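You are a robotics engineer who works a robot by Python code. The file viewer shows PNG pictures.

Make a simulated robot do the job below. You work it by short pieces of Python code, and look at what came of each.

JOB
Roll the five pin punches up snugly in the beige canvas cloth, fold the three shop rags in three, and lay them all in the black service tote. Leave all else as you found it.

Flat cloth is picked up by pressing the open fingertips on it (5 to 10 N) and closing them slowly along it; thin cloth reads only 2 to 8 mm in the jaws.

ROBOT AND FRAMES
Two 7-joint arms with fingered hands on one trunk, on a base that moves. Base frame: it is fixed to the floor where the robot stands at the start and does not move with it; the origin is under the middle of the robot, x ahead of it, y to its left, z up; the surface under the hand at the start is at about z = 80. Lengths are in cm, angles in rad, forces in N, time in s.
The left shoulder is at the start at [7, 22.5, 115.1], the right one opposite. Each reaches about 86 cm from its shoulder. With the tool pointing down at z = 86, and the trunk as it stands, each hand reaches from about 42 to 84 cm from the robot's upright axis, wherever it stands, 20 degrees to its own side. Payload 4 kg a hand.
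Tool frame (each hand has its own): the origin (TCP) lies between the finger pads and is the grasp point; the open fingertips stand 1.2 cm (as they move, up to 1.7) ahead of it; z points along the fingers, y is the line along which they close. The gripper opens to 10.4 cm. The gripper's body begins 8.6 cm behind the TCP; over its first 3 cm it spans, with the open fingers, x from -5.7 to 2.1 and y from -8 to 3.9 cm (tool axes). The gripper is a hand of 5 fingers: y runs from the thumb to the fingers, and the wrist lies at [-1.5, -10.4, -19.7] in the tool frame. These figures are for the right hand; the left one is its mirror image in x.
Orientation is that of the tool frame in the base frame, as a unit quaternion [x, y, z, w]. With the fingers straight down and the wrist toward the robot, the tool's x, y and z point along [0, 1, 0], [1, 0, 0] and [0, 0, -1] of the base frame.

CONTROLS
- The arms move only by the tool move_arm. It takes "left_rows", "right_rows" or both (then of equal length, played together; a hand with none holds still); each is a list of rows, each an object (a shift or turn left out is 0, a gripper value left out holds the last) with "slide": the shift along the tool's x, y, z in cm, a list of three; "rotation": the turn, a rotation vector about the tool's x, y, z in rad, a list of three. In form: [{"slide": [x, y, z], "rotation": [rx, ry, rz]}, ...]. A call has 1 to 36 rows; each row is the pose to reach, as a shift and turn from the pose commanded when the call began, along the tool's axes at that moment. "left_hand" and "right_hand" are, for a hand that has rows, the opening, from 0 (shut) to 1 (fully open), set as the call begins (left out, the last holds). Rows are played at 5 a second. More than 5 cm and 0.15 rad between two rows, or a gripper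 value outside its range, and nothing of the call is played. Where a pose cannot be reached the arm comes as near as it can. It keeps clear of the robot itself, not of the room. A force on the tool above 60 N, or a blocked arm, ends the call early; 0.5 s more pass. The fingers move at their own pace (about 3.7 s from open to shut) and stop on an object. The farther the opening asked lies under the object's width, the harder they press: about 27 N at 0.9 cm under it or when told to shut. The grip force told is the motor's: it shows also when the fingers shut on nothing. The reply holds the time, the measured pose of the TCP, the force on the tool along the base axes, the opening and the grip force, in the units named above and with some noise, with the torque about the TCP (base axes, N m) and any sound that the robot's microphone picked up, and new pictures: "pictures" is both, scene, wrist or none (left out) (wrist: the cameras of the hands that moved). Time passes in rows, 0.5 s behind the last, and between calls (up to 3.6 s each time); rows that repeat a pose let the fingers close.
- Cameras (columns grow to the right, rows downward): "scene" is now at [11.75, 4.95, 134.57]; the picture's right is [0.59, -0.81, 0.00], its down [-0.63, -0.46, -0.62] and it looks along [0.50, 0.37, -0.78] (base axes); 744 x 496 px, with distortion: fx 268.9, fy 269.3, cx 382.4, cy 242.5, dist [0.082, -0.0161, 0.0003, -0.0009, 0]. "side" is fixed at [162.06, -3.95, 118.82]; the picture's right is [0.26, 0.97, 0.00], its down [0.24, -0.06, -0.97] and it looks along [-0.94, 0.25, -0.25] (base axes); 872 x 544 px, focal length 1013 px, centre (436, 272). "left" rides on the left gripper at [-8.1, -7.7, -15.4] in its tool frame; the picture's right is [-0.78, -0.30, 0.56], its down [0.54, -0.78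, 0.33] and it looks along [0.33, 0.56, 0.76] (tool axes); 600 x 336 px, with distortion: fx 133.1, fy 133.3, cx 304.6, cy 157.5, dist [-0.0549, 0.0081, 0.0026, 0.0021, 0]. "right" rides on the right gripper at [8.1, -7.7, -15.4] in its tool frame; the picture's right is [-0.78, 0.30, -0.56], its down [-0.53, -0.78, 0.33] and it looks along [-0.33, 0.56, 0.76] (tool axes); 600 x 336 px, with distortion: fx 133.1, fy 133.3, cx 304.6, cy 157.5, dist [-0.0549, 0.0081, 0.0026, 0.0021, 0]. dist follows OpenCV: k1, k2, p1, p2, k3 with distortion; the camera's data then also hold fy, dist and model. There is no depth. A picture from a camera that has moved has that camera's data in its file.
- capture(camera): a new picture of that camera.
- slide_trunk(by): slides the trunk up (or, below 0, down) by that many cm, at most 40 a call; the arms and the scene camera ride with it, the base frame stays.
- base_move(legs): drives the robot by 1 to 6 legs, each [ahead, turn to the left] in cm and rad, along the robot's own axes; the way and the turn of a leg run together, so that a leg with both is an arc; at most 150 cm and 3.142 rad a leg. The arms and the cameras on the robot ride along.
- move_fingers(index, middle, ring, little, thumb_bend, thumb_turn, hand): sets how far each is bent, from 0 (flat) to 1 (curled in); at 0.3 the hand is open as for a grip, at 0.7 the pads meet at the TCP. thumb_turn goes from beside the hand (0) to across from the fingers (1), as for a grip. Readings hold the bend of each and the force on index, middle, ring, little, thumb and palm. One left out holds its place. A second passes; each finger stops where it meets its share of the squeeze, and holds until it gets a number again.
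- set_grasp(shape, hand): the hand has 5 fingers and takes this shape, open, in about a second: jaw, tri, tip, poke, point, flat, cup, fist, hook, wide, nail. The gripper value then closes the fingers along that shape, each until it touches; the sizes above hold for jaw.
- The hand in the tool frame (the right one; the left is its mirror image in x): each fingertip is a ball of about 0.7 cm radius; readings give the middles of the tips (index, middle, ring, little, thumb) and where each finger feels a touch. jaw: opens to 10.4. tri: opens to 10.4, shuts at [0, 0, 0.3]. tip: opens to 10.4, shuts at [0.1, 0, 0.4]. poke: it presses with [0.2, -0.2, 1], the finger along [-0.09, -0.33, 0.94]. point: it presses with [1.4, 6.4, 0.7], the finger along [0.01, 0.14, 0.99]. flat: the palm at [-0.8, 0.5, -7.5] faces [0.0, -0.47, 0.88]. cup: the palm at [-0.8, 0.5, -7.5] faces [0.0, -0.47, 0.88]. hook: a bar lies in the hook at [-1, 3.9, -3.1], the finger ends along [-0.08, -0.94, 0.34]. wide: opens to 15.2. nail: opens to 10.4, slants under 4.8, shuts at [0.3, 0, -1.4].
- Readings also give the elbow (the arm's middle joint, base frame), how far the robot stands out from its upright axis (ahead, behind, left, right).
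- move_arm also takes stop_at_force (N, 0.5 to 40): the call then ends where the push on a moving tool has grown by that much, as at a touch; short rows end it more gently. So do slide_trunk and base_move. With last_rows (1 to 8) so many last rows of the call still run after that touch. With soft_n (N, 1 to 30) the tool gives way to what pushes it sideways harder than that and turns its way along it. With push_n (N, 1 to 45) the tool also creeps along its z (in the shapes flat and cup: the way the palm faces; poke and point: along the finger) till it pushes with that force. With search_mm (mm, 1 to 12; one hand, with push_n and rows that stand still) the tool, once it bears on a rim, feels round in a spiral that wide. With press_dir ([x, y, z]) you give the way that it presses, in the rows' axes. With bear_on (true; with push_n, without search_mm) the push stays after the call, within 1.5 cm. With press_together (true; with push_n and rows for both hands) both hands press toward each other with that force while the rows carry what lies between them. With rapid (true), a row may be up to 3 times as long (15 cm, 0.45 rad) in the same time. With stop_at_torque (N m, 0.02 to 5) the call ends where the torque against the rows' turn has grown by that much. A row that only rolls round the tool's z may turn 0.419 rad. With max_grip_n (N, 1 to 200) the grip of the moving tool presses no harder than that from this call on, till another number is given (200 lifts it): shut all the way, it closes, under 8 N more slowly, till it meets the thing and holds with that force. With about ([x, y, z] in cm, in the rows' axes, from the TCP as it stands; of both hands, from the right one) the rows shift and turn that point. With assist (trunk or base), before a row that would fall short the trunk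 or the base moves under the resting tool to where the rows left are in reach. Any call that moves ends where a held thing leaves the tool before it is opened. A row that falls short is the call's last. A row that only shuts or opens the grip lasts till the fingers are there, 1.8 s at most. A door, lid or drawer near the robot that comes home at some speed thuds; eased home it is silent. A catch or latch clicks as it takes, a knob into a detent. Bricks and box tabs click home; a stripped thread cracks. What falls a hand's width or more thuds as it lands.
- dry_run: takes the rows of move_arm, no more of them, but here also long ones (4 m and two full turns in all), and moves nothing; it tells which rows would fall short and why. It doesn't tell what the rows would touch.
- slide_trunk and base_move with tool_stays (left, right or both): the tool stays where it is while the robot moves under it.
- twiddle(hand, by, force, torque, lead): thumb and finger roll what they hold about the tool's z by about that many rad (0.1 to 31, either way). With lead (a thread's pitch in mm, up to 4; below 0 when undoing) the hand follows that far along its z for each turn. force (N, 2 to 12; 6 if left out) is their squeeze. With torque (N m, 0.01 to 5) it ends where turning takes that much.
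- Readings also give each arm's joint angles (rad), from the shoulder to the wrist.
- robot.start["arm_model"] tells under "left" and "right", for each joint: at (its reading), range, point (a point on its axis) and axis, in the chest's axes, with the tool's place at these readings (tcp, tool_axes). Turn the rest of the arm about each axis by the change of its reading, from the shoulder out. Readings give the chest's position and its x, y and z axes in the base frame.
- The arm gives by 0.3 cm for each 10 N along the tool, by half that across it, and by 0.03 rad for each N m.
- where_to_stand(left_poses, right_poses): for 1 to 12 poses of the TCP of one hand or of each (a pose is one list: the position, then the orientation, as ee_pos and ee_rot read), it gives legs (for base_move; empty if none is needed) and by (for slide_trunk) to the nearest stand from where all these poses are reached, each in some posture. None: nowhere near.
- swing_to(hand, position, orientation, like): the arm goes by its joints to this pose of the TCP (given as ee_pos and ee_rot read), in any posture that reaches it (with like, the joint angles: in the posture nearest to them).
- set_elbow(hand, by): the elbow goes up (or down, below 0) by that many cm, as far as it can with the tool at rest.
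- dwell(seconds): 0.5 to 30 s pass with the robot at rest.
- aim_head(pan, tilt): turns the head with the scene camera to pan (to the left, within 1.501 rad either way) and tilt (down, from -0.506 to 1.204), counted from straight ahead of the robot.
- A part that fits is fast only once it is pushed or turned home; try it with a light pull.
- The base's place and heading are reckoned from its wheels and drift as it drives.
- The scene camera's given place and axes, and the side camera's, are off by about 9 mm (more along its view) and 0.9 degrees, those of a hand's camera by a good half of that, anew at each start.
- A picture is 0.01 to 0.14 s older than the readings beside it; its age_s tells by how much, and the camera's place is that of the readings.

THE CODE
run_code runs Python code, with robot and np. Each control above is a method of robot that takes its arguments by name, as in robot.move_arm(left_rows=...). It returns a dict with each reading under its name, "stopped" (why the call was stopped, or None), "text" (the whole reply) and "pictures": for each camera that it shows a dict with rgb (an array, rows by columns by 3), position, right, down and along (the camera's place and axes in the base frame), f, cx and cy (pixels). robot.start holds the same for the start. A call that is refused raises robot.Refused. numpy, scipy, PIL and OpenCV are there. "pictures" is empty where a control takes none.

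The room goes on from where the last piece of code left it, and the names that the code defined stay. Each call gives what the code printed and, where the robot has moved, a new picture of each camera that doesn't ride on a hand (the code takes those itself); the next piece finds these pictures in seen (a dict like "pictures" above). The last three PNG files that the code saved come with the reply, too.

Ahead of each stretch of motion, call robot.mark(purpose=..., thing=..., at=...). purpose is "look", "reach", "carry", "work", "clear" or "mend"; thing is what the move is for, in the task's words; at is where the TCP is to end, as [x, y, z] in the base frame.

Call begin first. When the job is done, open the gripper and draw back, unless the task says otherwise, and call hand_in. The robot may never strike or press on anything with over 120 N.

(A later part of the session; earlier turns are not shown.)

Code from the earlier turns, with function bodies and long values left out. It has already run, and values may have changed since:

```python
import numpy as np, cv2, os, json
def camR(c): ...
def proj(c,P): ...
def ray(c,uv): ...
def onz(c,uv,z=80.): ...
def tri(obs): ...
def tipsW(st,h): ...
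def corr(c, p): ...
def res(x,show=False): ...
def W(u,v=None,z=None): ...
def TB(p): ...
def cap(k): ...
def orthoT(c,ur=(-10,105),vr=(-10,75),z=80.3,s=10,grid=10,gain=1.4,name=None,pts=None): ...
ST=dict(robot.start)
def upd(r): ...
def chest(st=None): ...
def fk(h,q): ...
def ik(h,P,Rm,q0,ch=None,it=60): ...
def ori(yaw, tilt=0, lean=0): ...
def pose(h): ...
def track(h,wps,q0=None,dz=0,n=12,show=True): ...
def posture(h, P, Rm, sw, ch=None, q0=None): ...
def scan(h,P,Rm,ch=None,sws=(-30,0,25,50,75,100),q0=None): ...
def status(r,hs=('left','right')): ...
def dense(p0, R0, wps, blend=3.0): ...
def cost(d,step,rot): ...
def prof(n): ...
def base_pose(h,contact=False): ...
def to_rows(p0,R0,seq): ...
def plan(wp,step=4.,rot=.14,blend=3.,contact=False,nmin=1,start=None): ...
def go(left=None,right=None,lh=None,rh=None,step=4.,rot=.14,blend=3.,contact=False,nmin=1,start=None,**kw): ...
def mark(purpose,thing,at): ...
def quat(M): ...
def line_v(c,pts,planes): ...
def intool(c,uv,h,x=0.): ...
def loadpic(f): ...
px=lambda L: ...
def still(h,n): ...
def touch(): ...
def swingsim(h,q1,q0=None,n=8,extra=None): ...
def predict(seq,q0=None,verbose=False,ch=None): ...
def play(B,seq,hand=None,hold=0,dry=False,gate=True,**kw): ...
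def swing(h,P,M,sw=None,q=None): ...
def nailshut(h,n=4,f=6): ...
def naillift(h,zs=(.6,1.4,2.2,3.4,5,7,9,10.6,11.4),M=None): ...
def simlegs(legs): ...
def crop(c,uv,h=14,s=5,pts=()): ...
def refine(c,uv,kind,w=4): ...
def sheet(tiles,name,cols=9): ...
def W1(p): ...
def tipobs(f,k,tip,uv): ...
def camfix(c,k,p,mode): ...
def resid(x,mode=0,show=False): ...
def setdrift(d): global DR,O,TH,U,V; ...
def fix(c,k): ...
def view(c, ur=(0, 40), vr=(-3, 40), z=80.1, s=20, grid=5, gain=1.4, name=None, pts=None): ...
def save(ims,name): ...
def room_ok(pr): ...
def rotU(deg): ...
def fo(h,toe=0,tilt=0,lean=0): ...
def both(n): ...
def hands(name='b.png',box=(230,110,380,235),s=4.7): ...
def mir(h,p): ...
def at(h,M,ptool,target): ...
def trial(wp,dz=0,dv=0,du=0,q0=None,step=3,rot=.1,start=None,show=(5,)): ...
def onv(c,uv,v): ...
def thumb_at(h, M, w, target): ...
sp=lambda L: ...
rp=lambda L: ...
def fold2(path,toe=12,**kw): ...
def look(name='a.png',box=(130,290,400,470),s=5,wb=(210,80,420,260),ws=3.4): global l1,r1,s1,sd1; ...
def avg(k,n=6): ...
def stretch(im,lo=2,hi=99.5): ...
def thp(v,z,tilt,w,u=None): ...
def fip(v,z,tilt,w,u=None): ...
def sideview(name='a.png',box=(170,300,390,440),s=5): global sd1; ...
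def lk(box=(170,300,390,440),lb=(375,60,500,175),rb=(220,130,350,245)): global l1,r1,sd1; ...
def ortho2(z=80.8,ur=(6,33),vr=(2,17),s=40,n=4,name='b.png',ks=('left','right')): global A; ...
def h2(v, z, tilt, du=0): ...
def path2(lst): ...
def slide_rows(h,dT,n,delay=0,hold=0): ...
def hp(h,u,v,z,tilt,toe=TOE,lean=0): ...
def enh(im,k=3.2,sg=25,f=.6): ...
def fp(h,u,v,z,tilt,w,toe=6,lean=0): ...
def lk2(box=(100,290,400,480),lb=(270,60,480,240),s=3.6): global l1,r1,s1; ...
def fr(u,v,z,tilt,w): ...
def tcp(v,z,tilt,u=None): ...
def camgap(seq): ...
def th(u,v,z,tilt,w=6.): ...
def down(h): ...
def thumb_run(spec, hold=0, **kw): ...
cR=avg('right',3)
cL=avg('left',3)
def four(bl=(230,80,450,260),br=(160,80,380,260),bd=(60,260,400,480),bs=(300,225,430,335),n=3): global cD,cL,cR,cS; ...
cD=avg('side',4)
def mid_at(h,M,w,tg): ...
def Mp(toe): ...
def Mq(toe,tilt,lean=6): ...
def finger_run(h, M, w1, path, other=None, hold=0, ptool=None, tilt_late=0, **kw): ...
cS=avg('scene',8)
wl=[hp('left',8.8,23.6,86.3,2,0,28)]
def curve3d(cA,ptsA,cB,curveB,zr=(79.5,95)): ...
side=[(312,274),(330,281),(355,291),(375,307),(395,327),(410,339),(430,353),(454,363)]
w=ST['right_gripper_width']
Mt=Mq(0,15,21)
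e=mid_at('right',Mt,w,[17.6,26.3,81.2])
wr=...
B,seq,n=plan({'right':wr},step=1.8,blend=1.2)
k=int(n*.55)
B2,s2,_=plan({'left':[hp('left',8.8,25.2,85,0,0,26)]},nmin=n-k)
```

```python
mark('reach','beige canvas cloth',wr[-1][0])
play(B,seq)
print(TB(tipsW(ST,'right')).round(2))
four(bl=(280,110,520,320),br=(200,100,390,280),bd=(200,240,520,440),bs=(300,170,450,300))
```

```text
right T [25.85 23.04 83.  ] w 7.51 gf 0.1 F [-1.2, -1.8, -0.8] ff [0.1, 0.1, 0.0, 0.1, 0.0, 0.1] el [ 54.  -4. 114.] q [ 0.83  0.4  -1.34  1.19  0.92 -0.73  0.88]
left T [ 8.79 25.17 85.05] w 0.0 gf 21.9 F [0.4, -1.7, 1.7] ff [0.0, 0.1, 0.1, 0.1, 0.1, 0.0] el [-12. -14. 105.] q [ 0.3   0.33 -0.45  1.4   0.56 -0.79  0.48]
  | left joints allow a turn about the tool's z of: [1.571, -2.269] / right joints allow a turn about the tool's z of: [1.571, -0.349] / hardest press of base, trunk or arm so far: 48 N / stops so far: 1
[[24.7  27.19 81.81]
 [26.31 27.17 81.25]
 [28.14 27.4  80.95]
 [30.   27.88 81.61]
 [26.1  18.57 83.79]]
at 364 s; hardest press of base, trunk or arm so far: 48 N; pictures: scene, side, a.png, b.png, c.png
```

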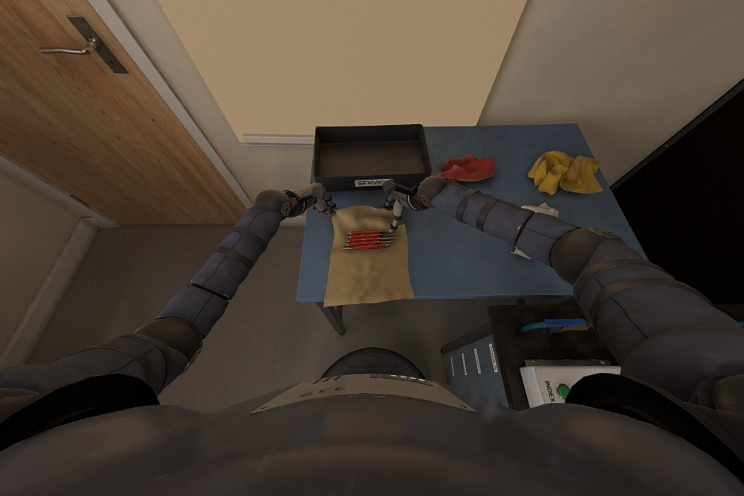

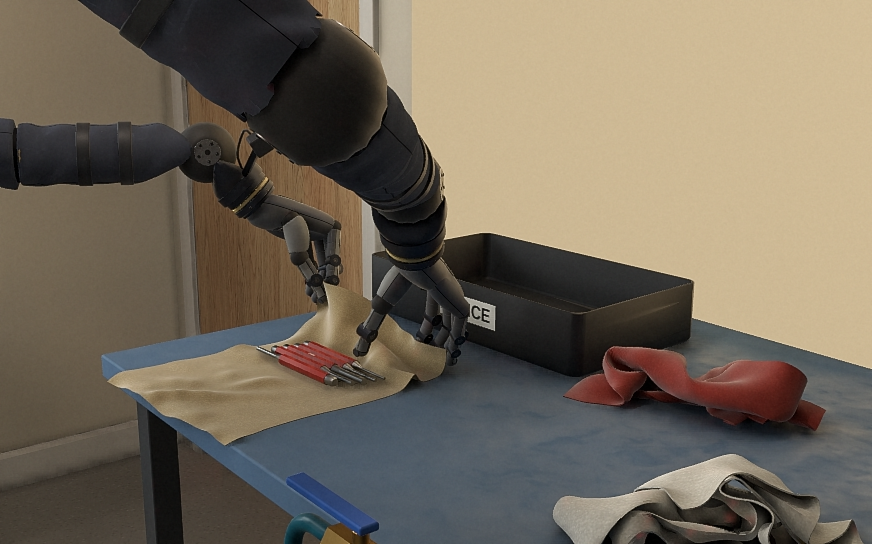

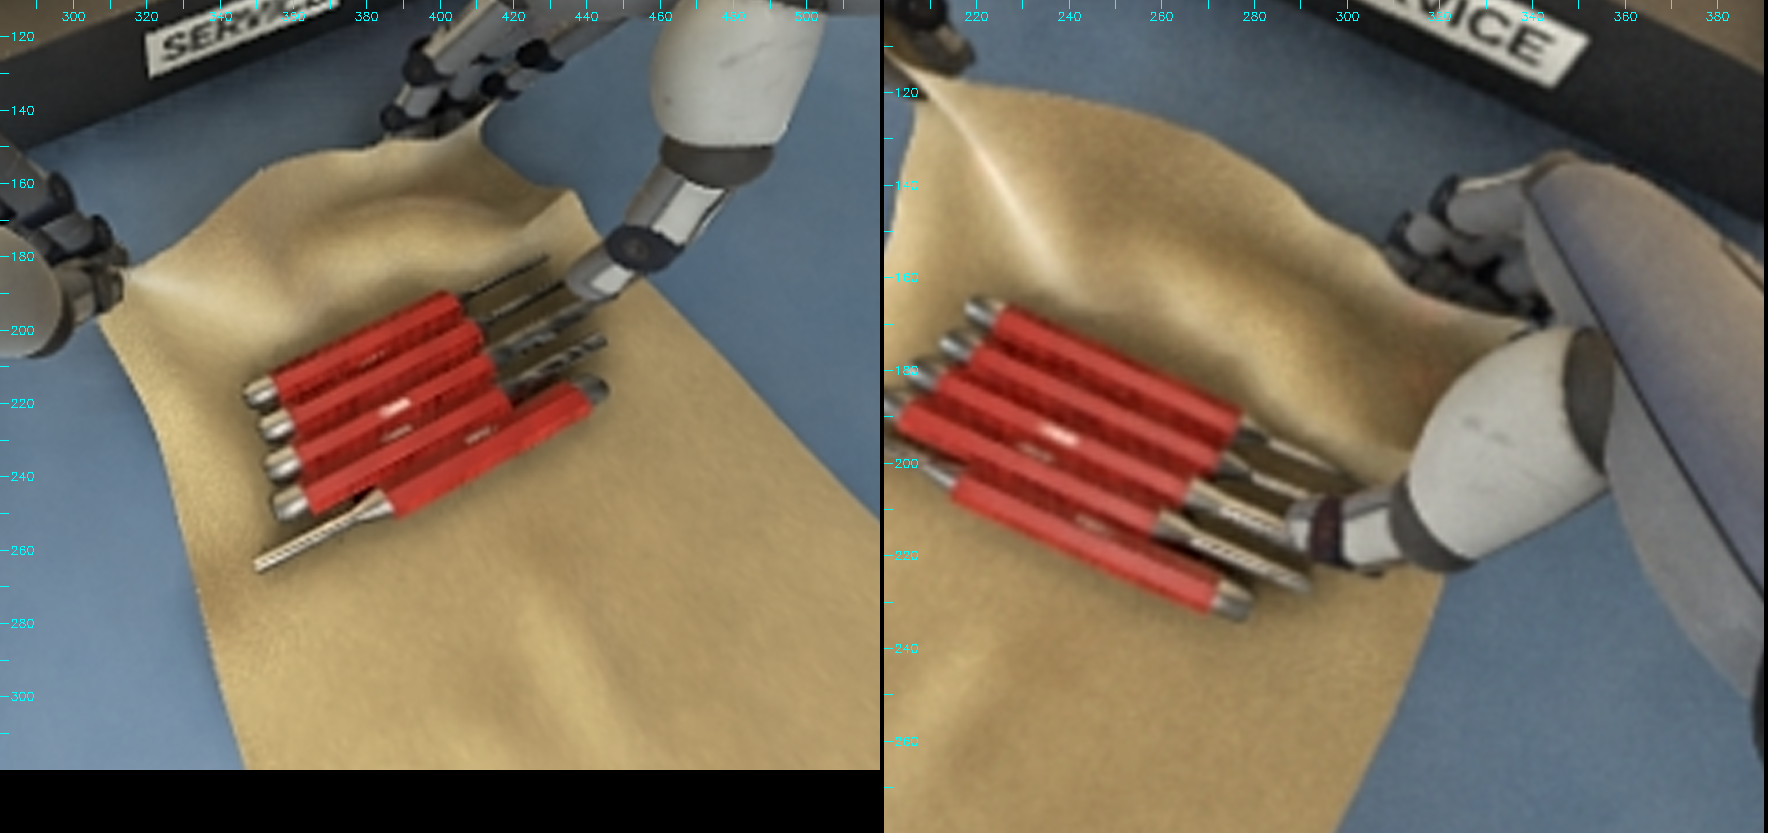

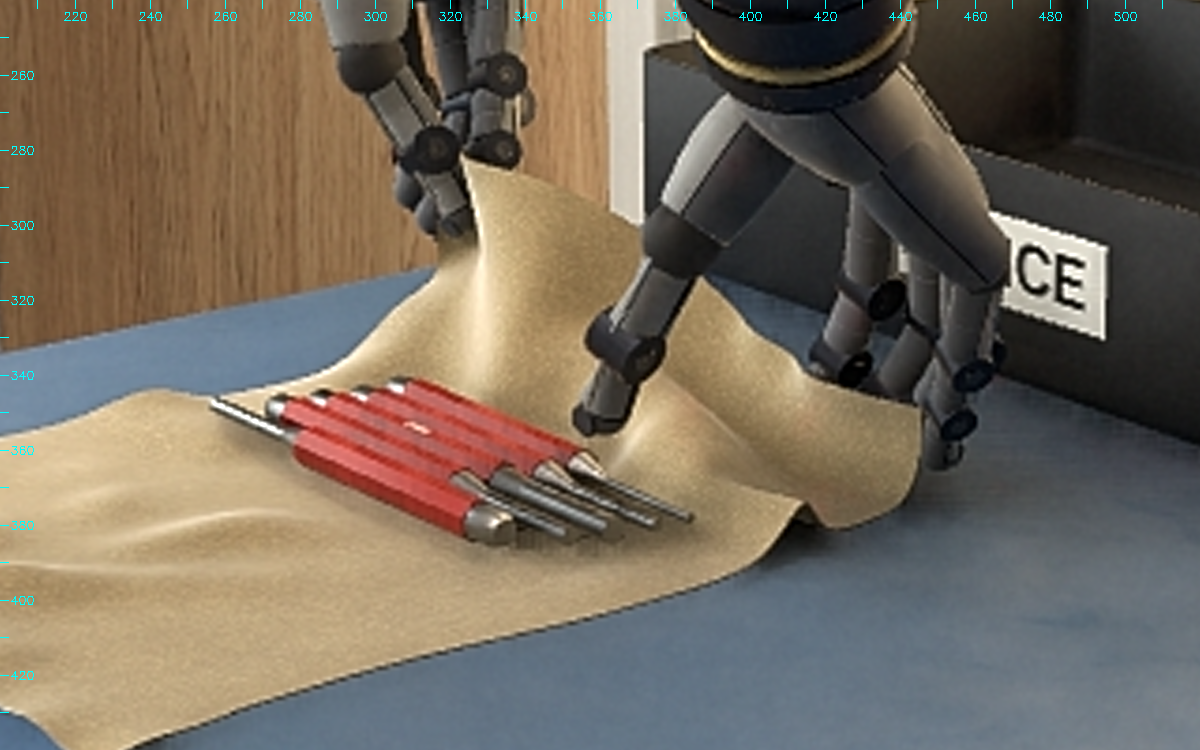

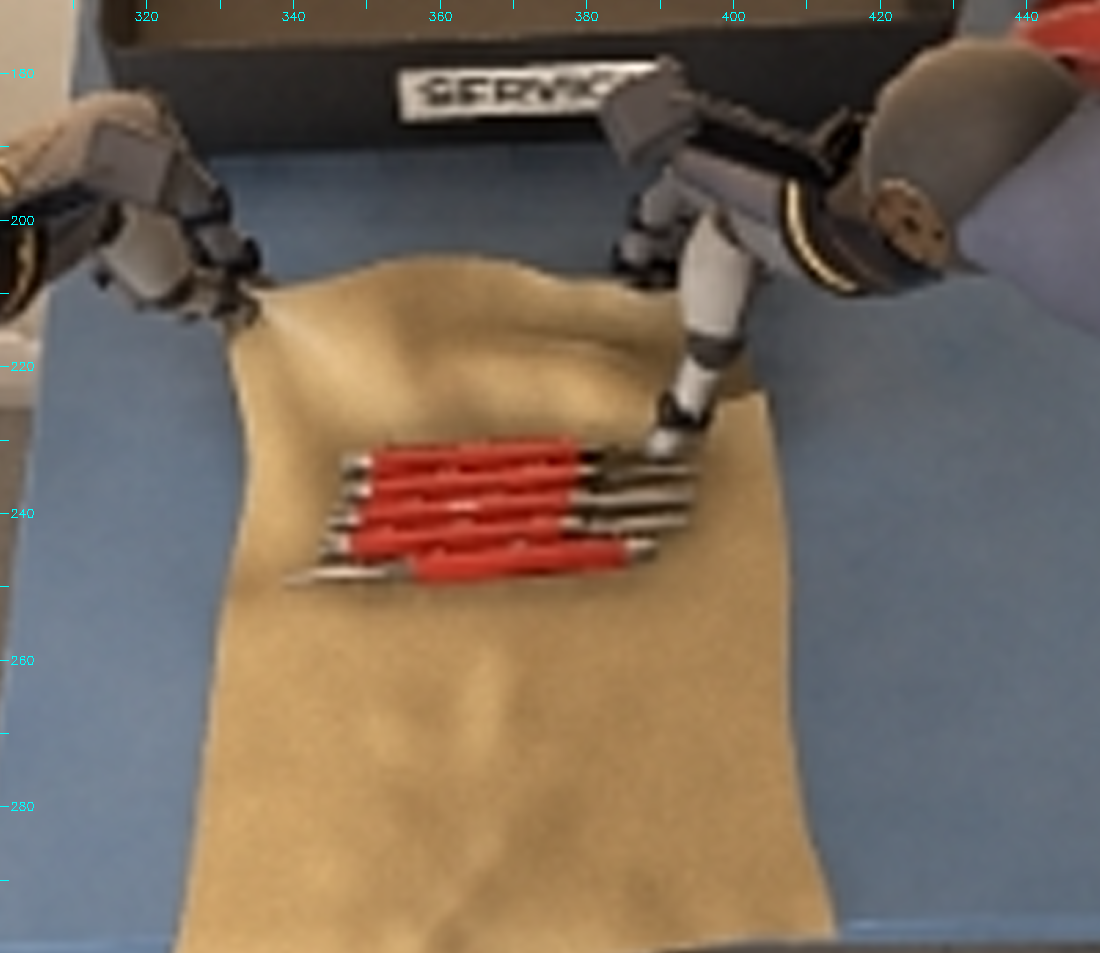

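```python
print('corner',TB(tri([(cL,(413.5,138.7)),(cD,(445,348))])[0]).round(2),'ridge',TB(tri([(cL,(435,161)),(cD,(414.5,373.3))])[0]).round(2))
mark('reach','beige canvas cloth',W([26.8,26,82]))
def tp(w): return [-1.1,w/2+.75,.4]
finger_run('right',Mq(0,24,14),0,[(.8,27.3,27.0,81.15),(1.8,27.5,26.7,81.2),(2.7,27.5,26.5,81.4)],hold=2)
print(TB(tipsW(ST,'right')).round(2))
four(bl=(280,110,520,320),br=(200,100,390,280),bd=(200,240,520,440),bs=(300,170,450,300))
```

```text
corner [29.27 27.43 82.87] ridge [30.3  22.67 81.44]
right T [26.6  25.99 82.34] w 0.0 gf 21.9 F [0.4, -1.6, 1.1] ff [0.0, 0.0, 0.0, 0.0, 0.0, 0.1] el [ 48.  -0. 115.] q [ 0.94  0.21 -1.34  0.82  1.13 -0.89  0.59]
  | right joints allow a turn about the tool's z of: [0.873, -0.524] / hardest press of base, trunk or arm so far: 48 N / stops so far: 1
[[25.93 25.95 82.06]
 [27.68 25.89 81.71]
 [29.27 25.94 81.69]
 [31.   26.64 82.29]
 [26.78 25.33 82.26]]
at 368 s; hardest press of base, trunk or arm so far: 48 N; pictures: scene, side, a.png, b.png, c.png
```

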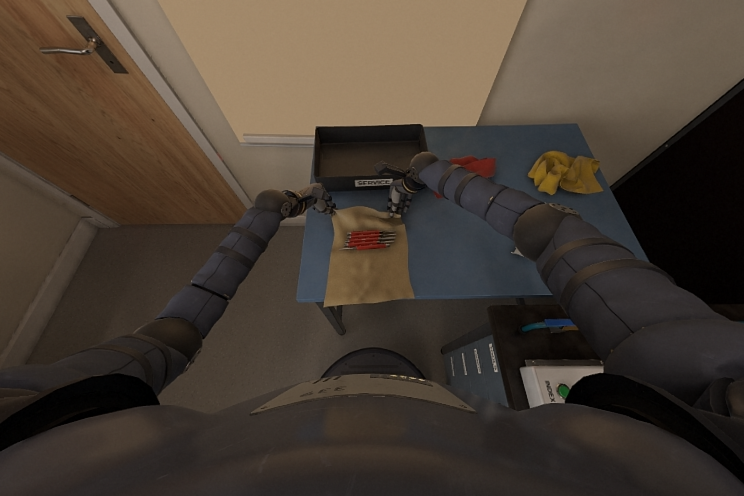

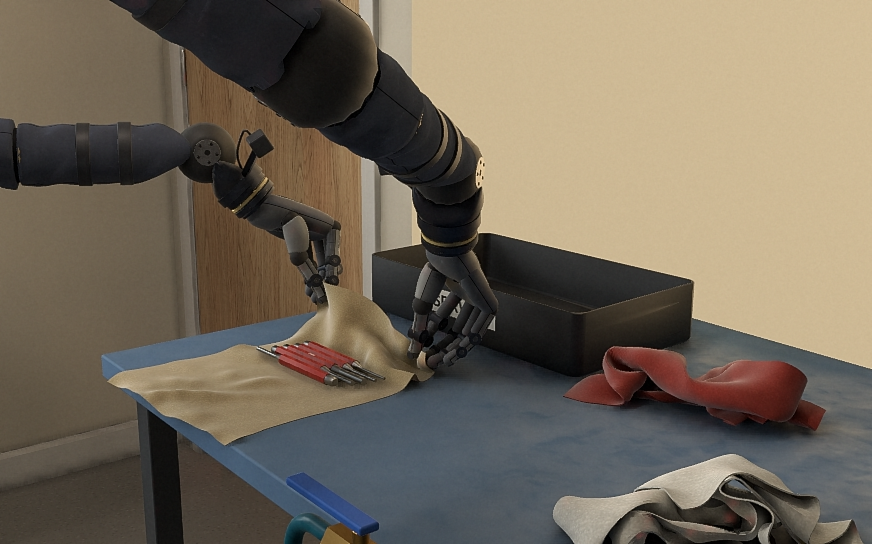

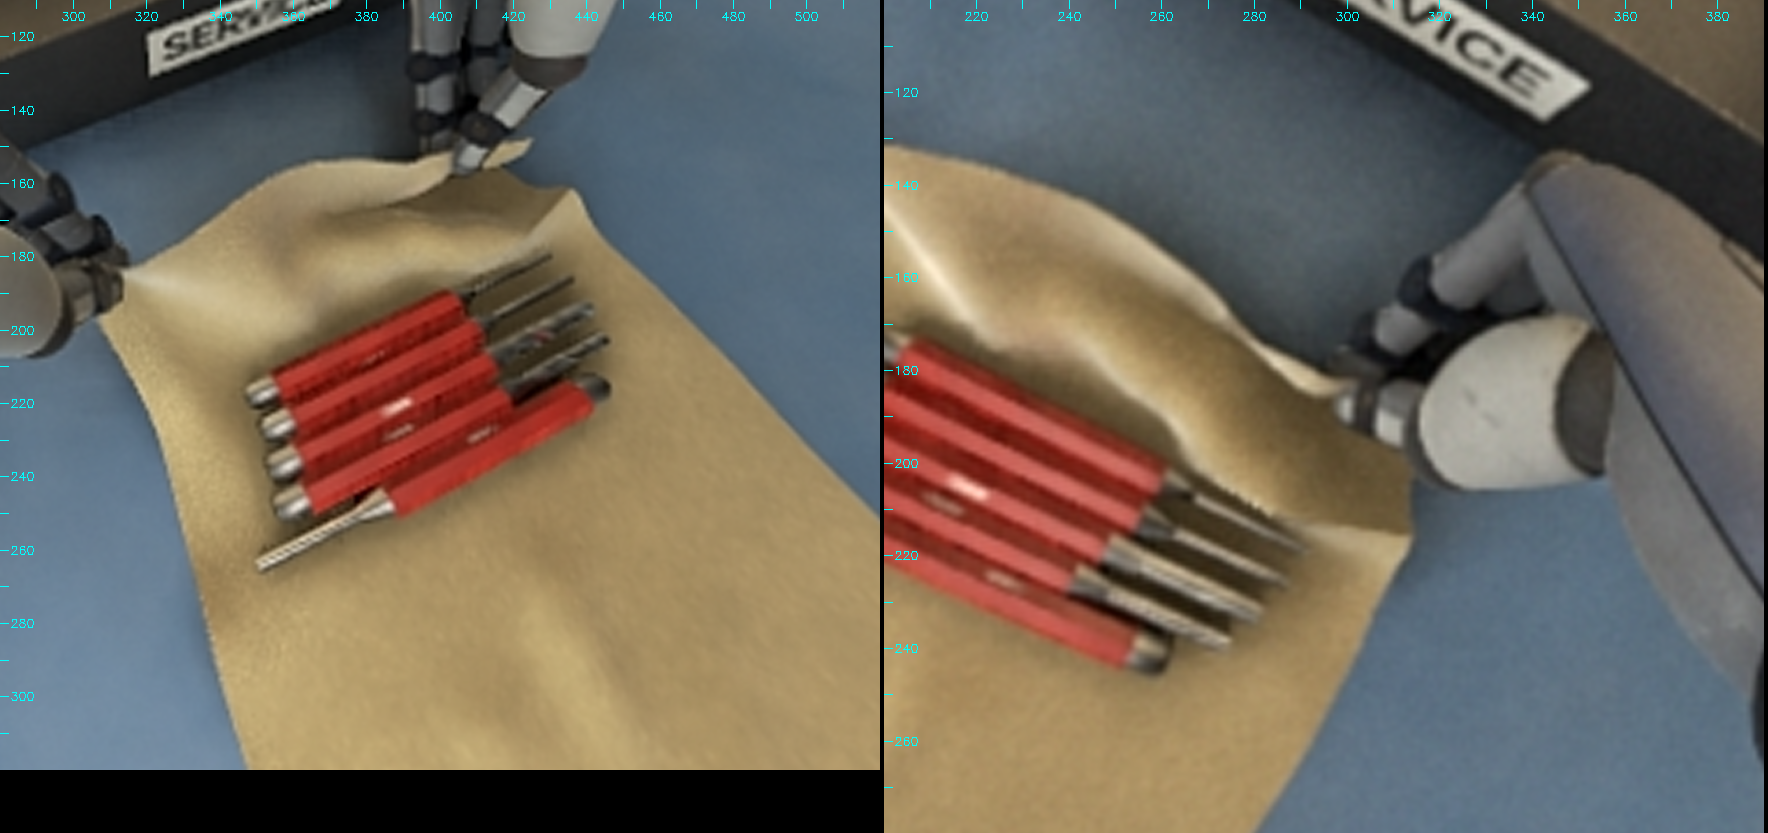

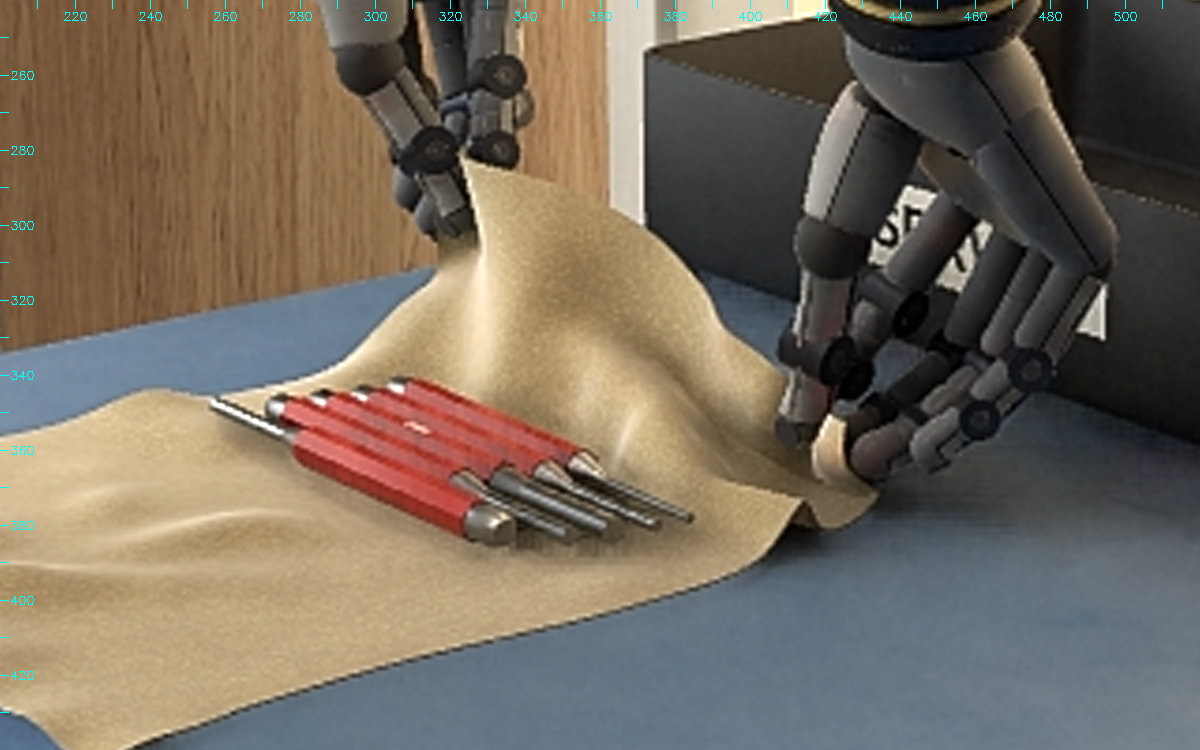

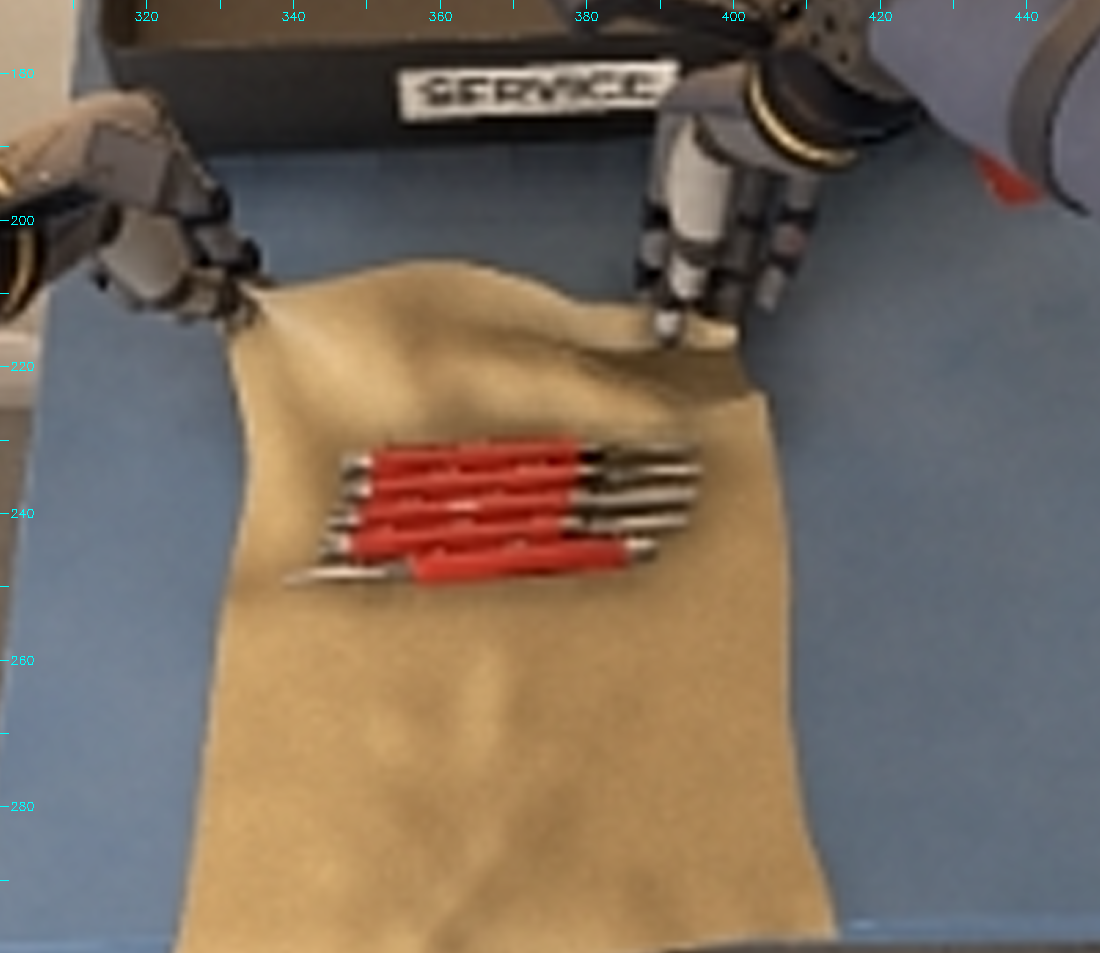

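```python
wl=[hp('left',8.8,22.3,87.1,-10,0,24),hp('left',9.0,17.5,86.2,-27,0,20),hp('left',9.2,12.9,82.4,-44,0,16)]
wr=[hp('right',27.8,24.3,86.7,0,0,16),hp('right',28.3,19.6,86.2,-23,0,17),hp('right',28.6,14.9,82.4,-44,0,16)]
B,seq,n=plan({'left':wl,'right':wr},step=2.0,blend=2.5); print(n,camgap(seq).round(1)); print([round(float(np.linalg.norm(a[0]-b[0])),1) for a,b in zip(seq['left'],seq['right'])])
play(B,seq,dry=True)
assert camgap(seq).min()>10
mark('work','beige canvas cloth',wr[-1][0])
play(B,seq)
print(TB(tipsW(ST,'right')).round(2)); print(TB(tipsW(ST,'left')).round(2))
four(bl=(270,110,450,260),br=(160,110,340,260),bd=(160,280,460,450),bs=(300,190,450,320))
```

```text
11 [15.7 15.7 15.8 15.8 15.3 14.8 14.2 13.6 13.  12.6 12.5]
[18.2, 18.6, 19.0, 19.3, 19.4, 19.4, 19.5, 19.5, 19.5, 19.5, 19.5]
 pred left n 11 err 0.0 margin 0.40 q [-0.35  0.   -0.13  1.51 -0.24  0.27  0.38] elbow end [ -3. -35. 102.] min [-13. -35. 102.] max [ -3. -16. 104.]
 pred right n 11 err 0.0 margin 0.66 q [ 0.16  0.49 -1.13  1.44 -1.52 -0.76  2.34] elbow end [ 56. -22. 105.] min [ 51. -22. 105.] max [ 59.  -1. 115.]
 dry: None | every row is in reach
left T [ 9.18 12.91 82.38] w 0.0 gf 22.2 F [1.7, -0.5, 2.4] ff [0.0, 0.0, 0.0, 0.1, 0.0, 0.0] el [ -3. -35. 102.] q [-0.35  0.   -0.14  1.51 -0.21  0.27  0.35]
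right T [28.61 14.89 82.39] w 0.0 gf 21.9 F [-3.2, 2.4, 1.2] ff [0.0, 0.1, 0.1, 0.0, 0.1, 0.1] el [ 57. -21. 105.] q [ 0.17  0.49 -1.15  1.44 -1.51 -0.77  2.35]
  | left joints allow a turn about the tool's z of: [5.061, -0.175] / right joints allow a turn about the tool's z of: [2.094, -2.443] / hardest press of base, trunk or arm so far: 48 N / stops so far: 1
[[27.97 15.03 82.35]
 [29.66 15.41 81.8 ]
 [31.24 15.41 81.8 ]
 [33.05 15.08 82.49]
 [28.74 14.63 81.69]]
[[ 9.89 13.2  82.34]
 [ 8.05 13.21 81.82]
 [ 6.42 13.49 81.84]
 [ 4.8  13.05 82.49]
 [ 9.15 12.78 81.77]]
at 371 s; hardest press of base, trunk or arm so far: 48 N; pictures: scene, side, a.png, b.png, c.png
```

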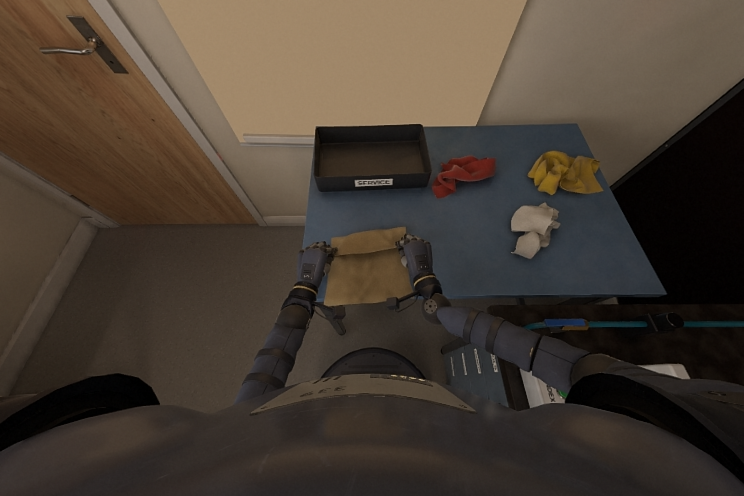

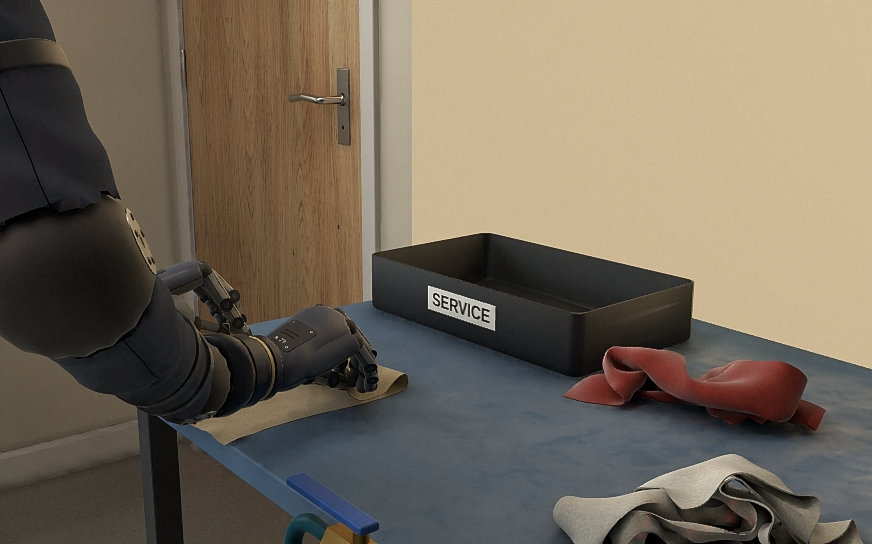

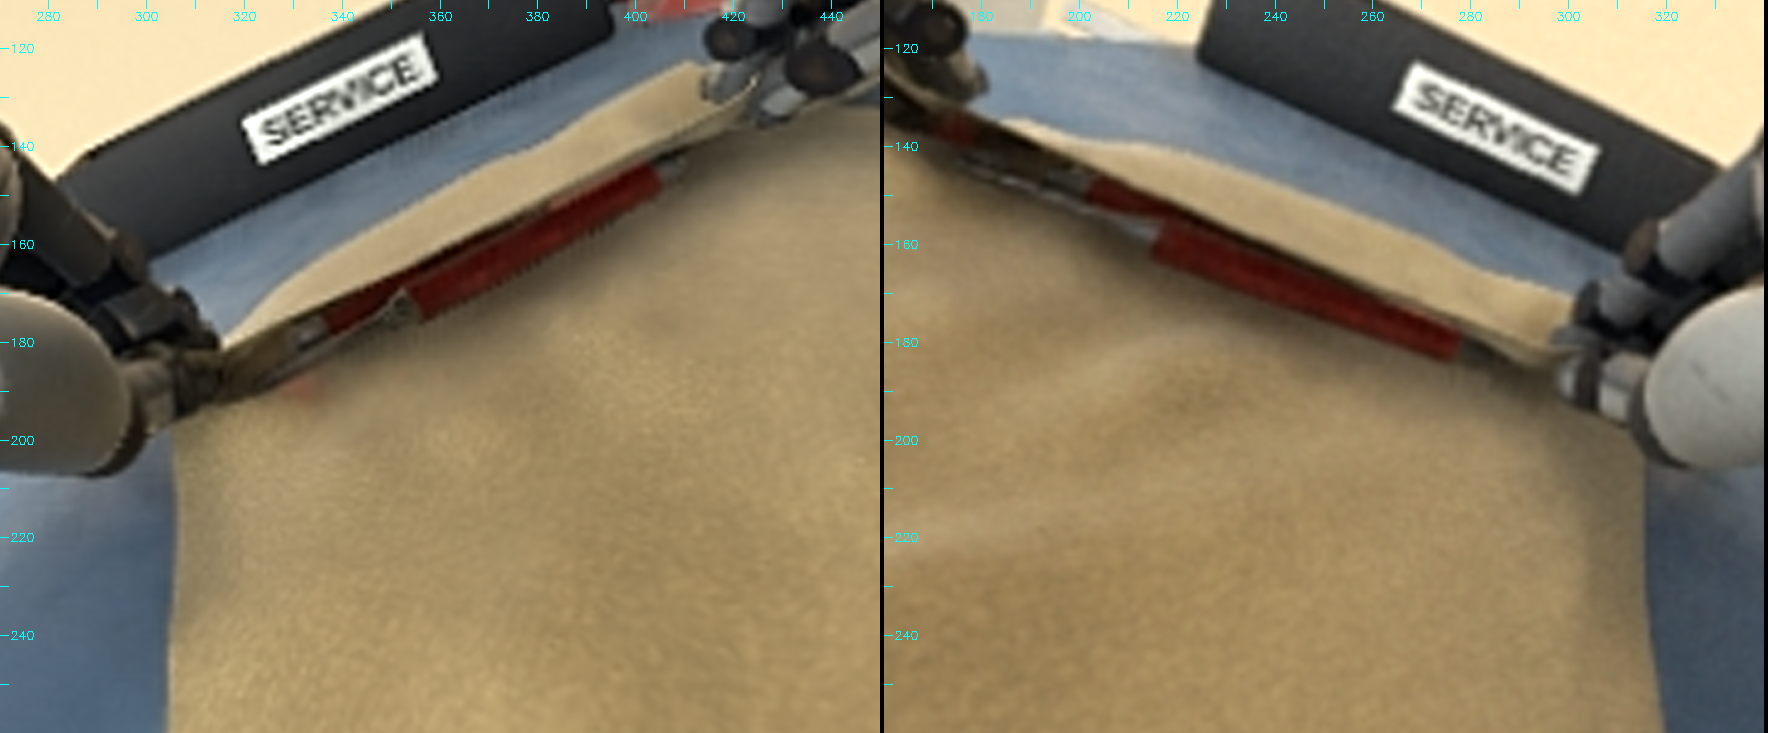

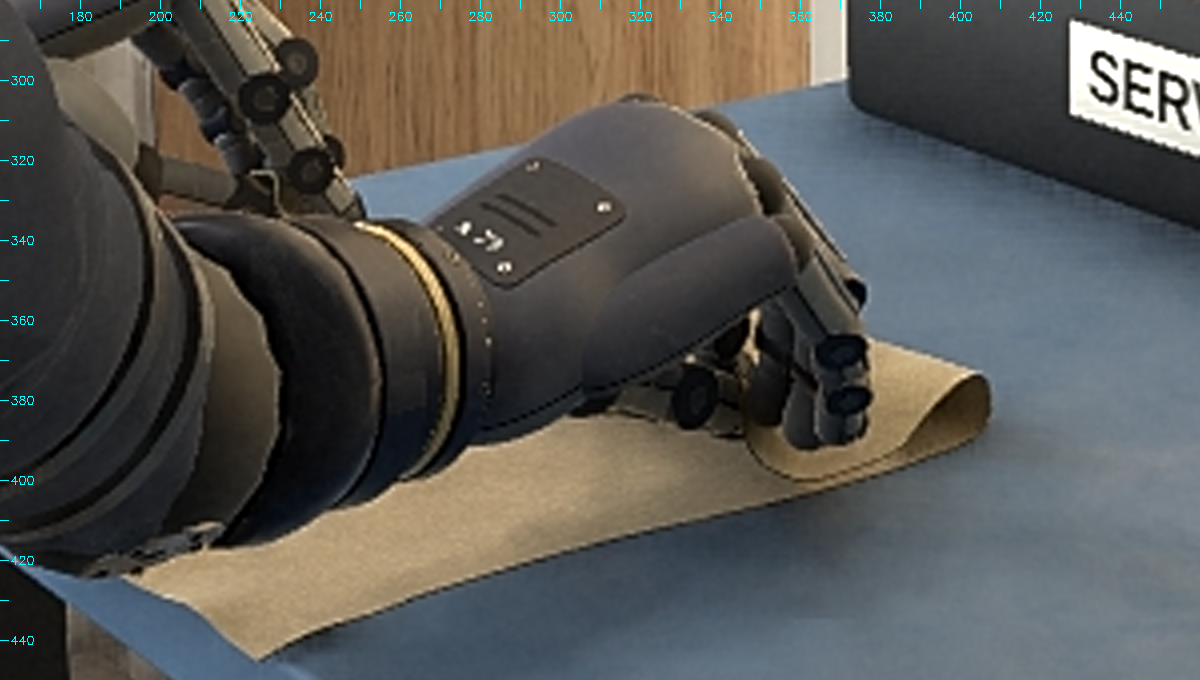

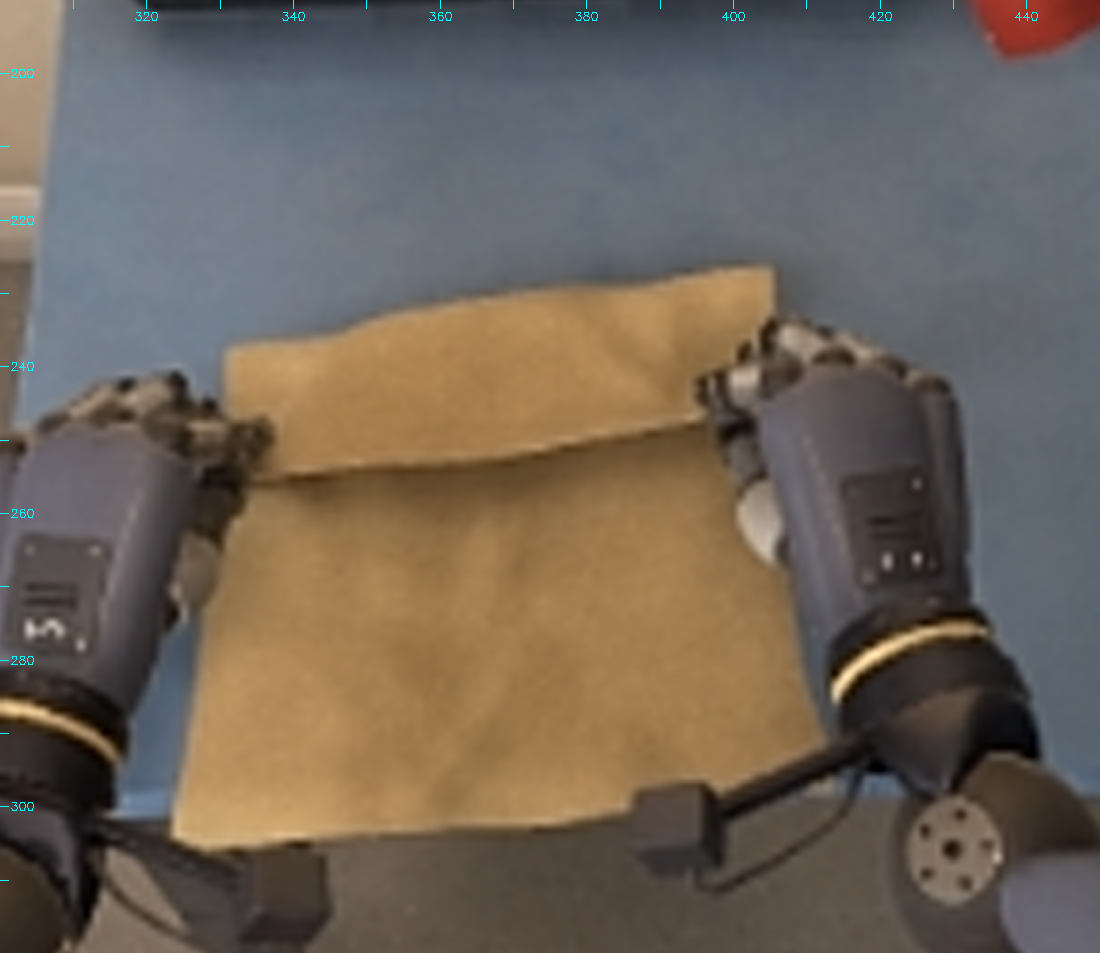

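```python
mark('clear','beige canvas cloth',W([28.6,10,83.5]))
wl=[hp('left',9.2,12.7,82.6,-44,0,16),hp('left',9.0,8.0,83.4,-44,0,16)]
wr=[hp('right',28.6,14.7,82.6,-44,0,16),hp('right',28.8,10.0,83.4,-44,0,16)]
B,seq,n=plan({'left':wl,'right':wr},step=1.6,blend=.2)
for h in seq: seq[h]=[B[h]]*2+seq[h]
play(B,seq,{'left':.16,'right':.16})
four(bl=(270,110,450,260),br=(160,110,340,260),bd=(160,280,460,450),bs=(300,190,450,320))
w=6.0; M=fo('right',0,-38,12)
e=mid_at('right',M,w,[23,4.6,80.9])
print([TB(e[0]+M@np.array(p)).round(2) for p in([.6,w/2+.7,.3],[-1.1,w/2+.7,.4],[-2.8,w/2+.8,0],[-4.3,w/2+.6,-1.5],[0,-w/2-.75,.27])])
```

```text
left T [ 8.98  8.03 83.48] w 1.65 gf 0.1 F [1.0, -1.4, 1.8] ff [0.0, 0.0, 0.1, 0.1, 0.0, 0.0] el [ -3. -39. 104.] q [-0.49  0.01 -0.13  1.64 -0.21  0.3   0.34]
right T [28.84 10.   83.41] w 1.83 gf 0.0 F [-1.9, 1.8, -1.2] ff [0.1, 0.0, 0.0, 0.0, 0.0, 0.1] el [ 58. -25. 105.] q [ 0.06  0.55 -1.15  1.57 -1.52 -0.83  2.28]
  | left joints allow a turn about the tool's z of: [1.92, -0.175] / right joints allow a turn about the tool's z of: [2.269, -5.061] / hardest press of base, trunk or arm so far: 48 N / stops so far: 1
[array([21.36,  4.28, 81.22]), array([23.  ,  4.56, 80.87]), array([24.75,  4.62, 80.96]), array([26.53,  3.75, 81.75]), array([21.95, -1.53, 76.56])]
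at 373 s; hardest press of base, trunk or arm so far: 48 N; pictures: scene, side, a.png, b.png, c.png
```

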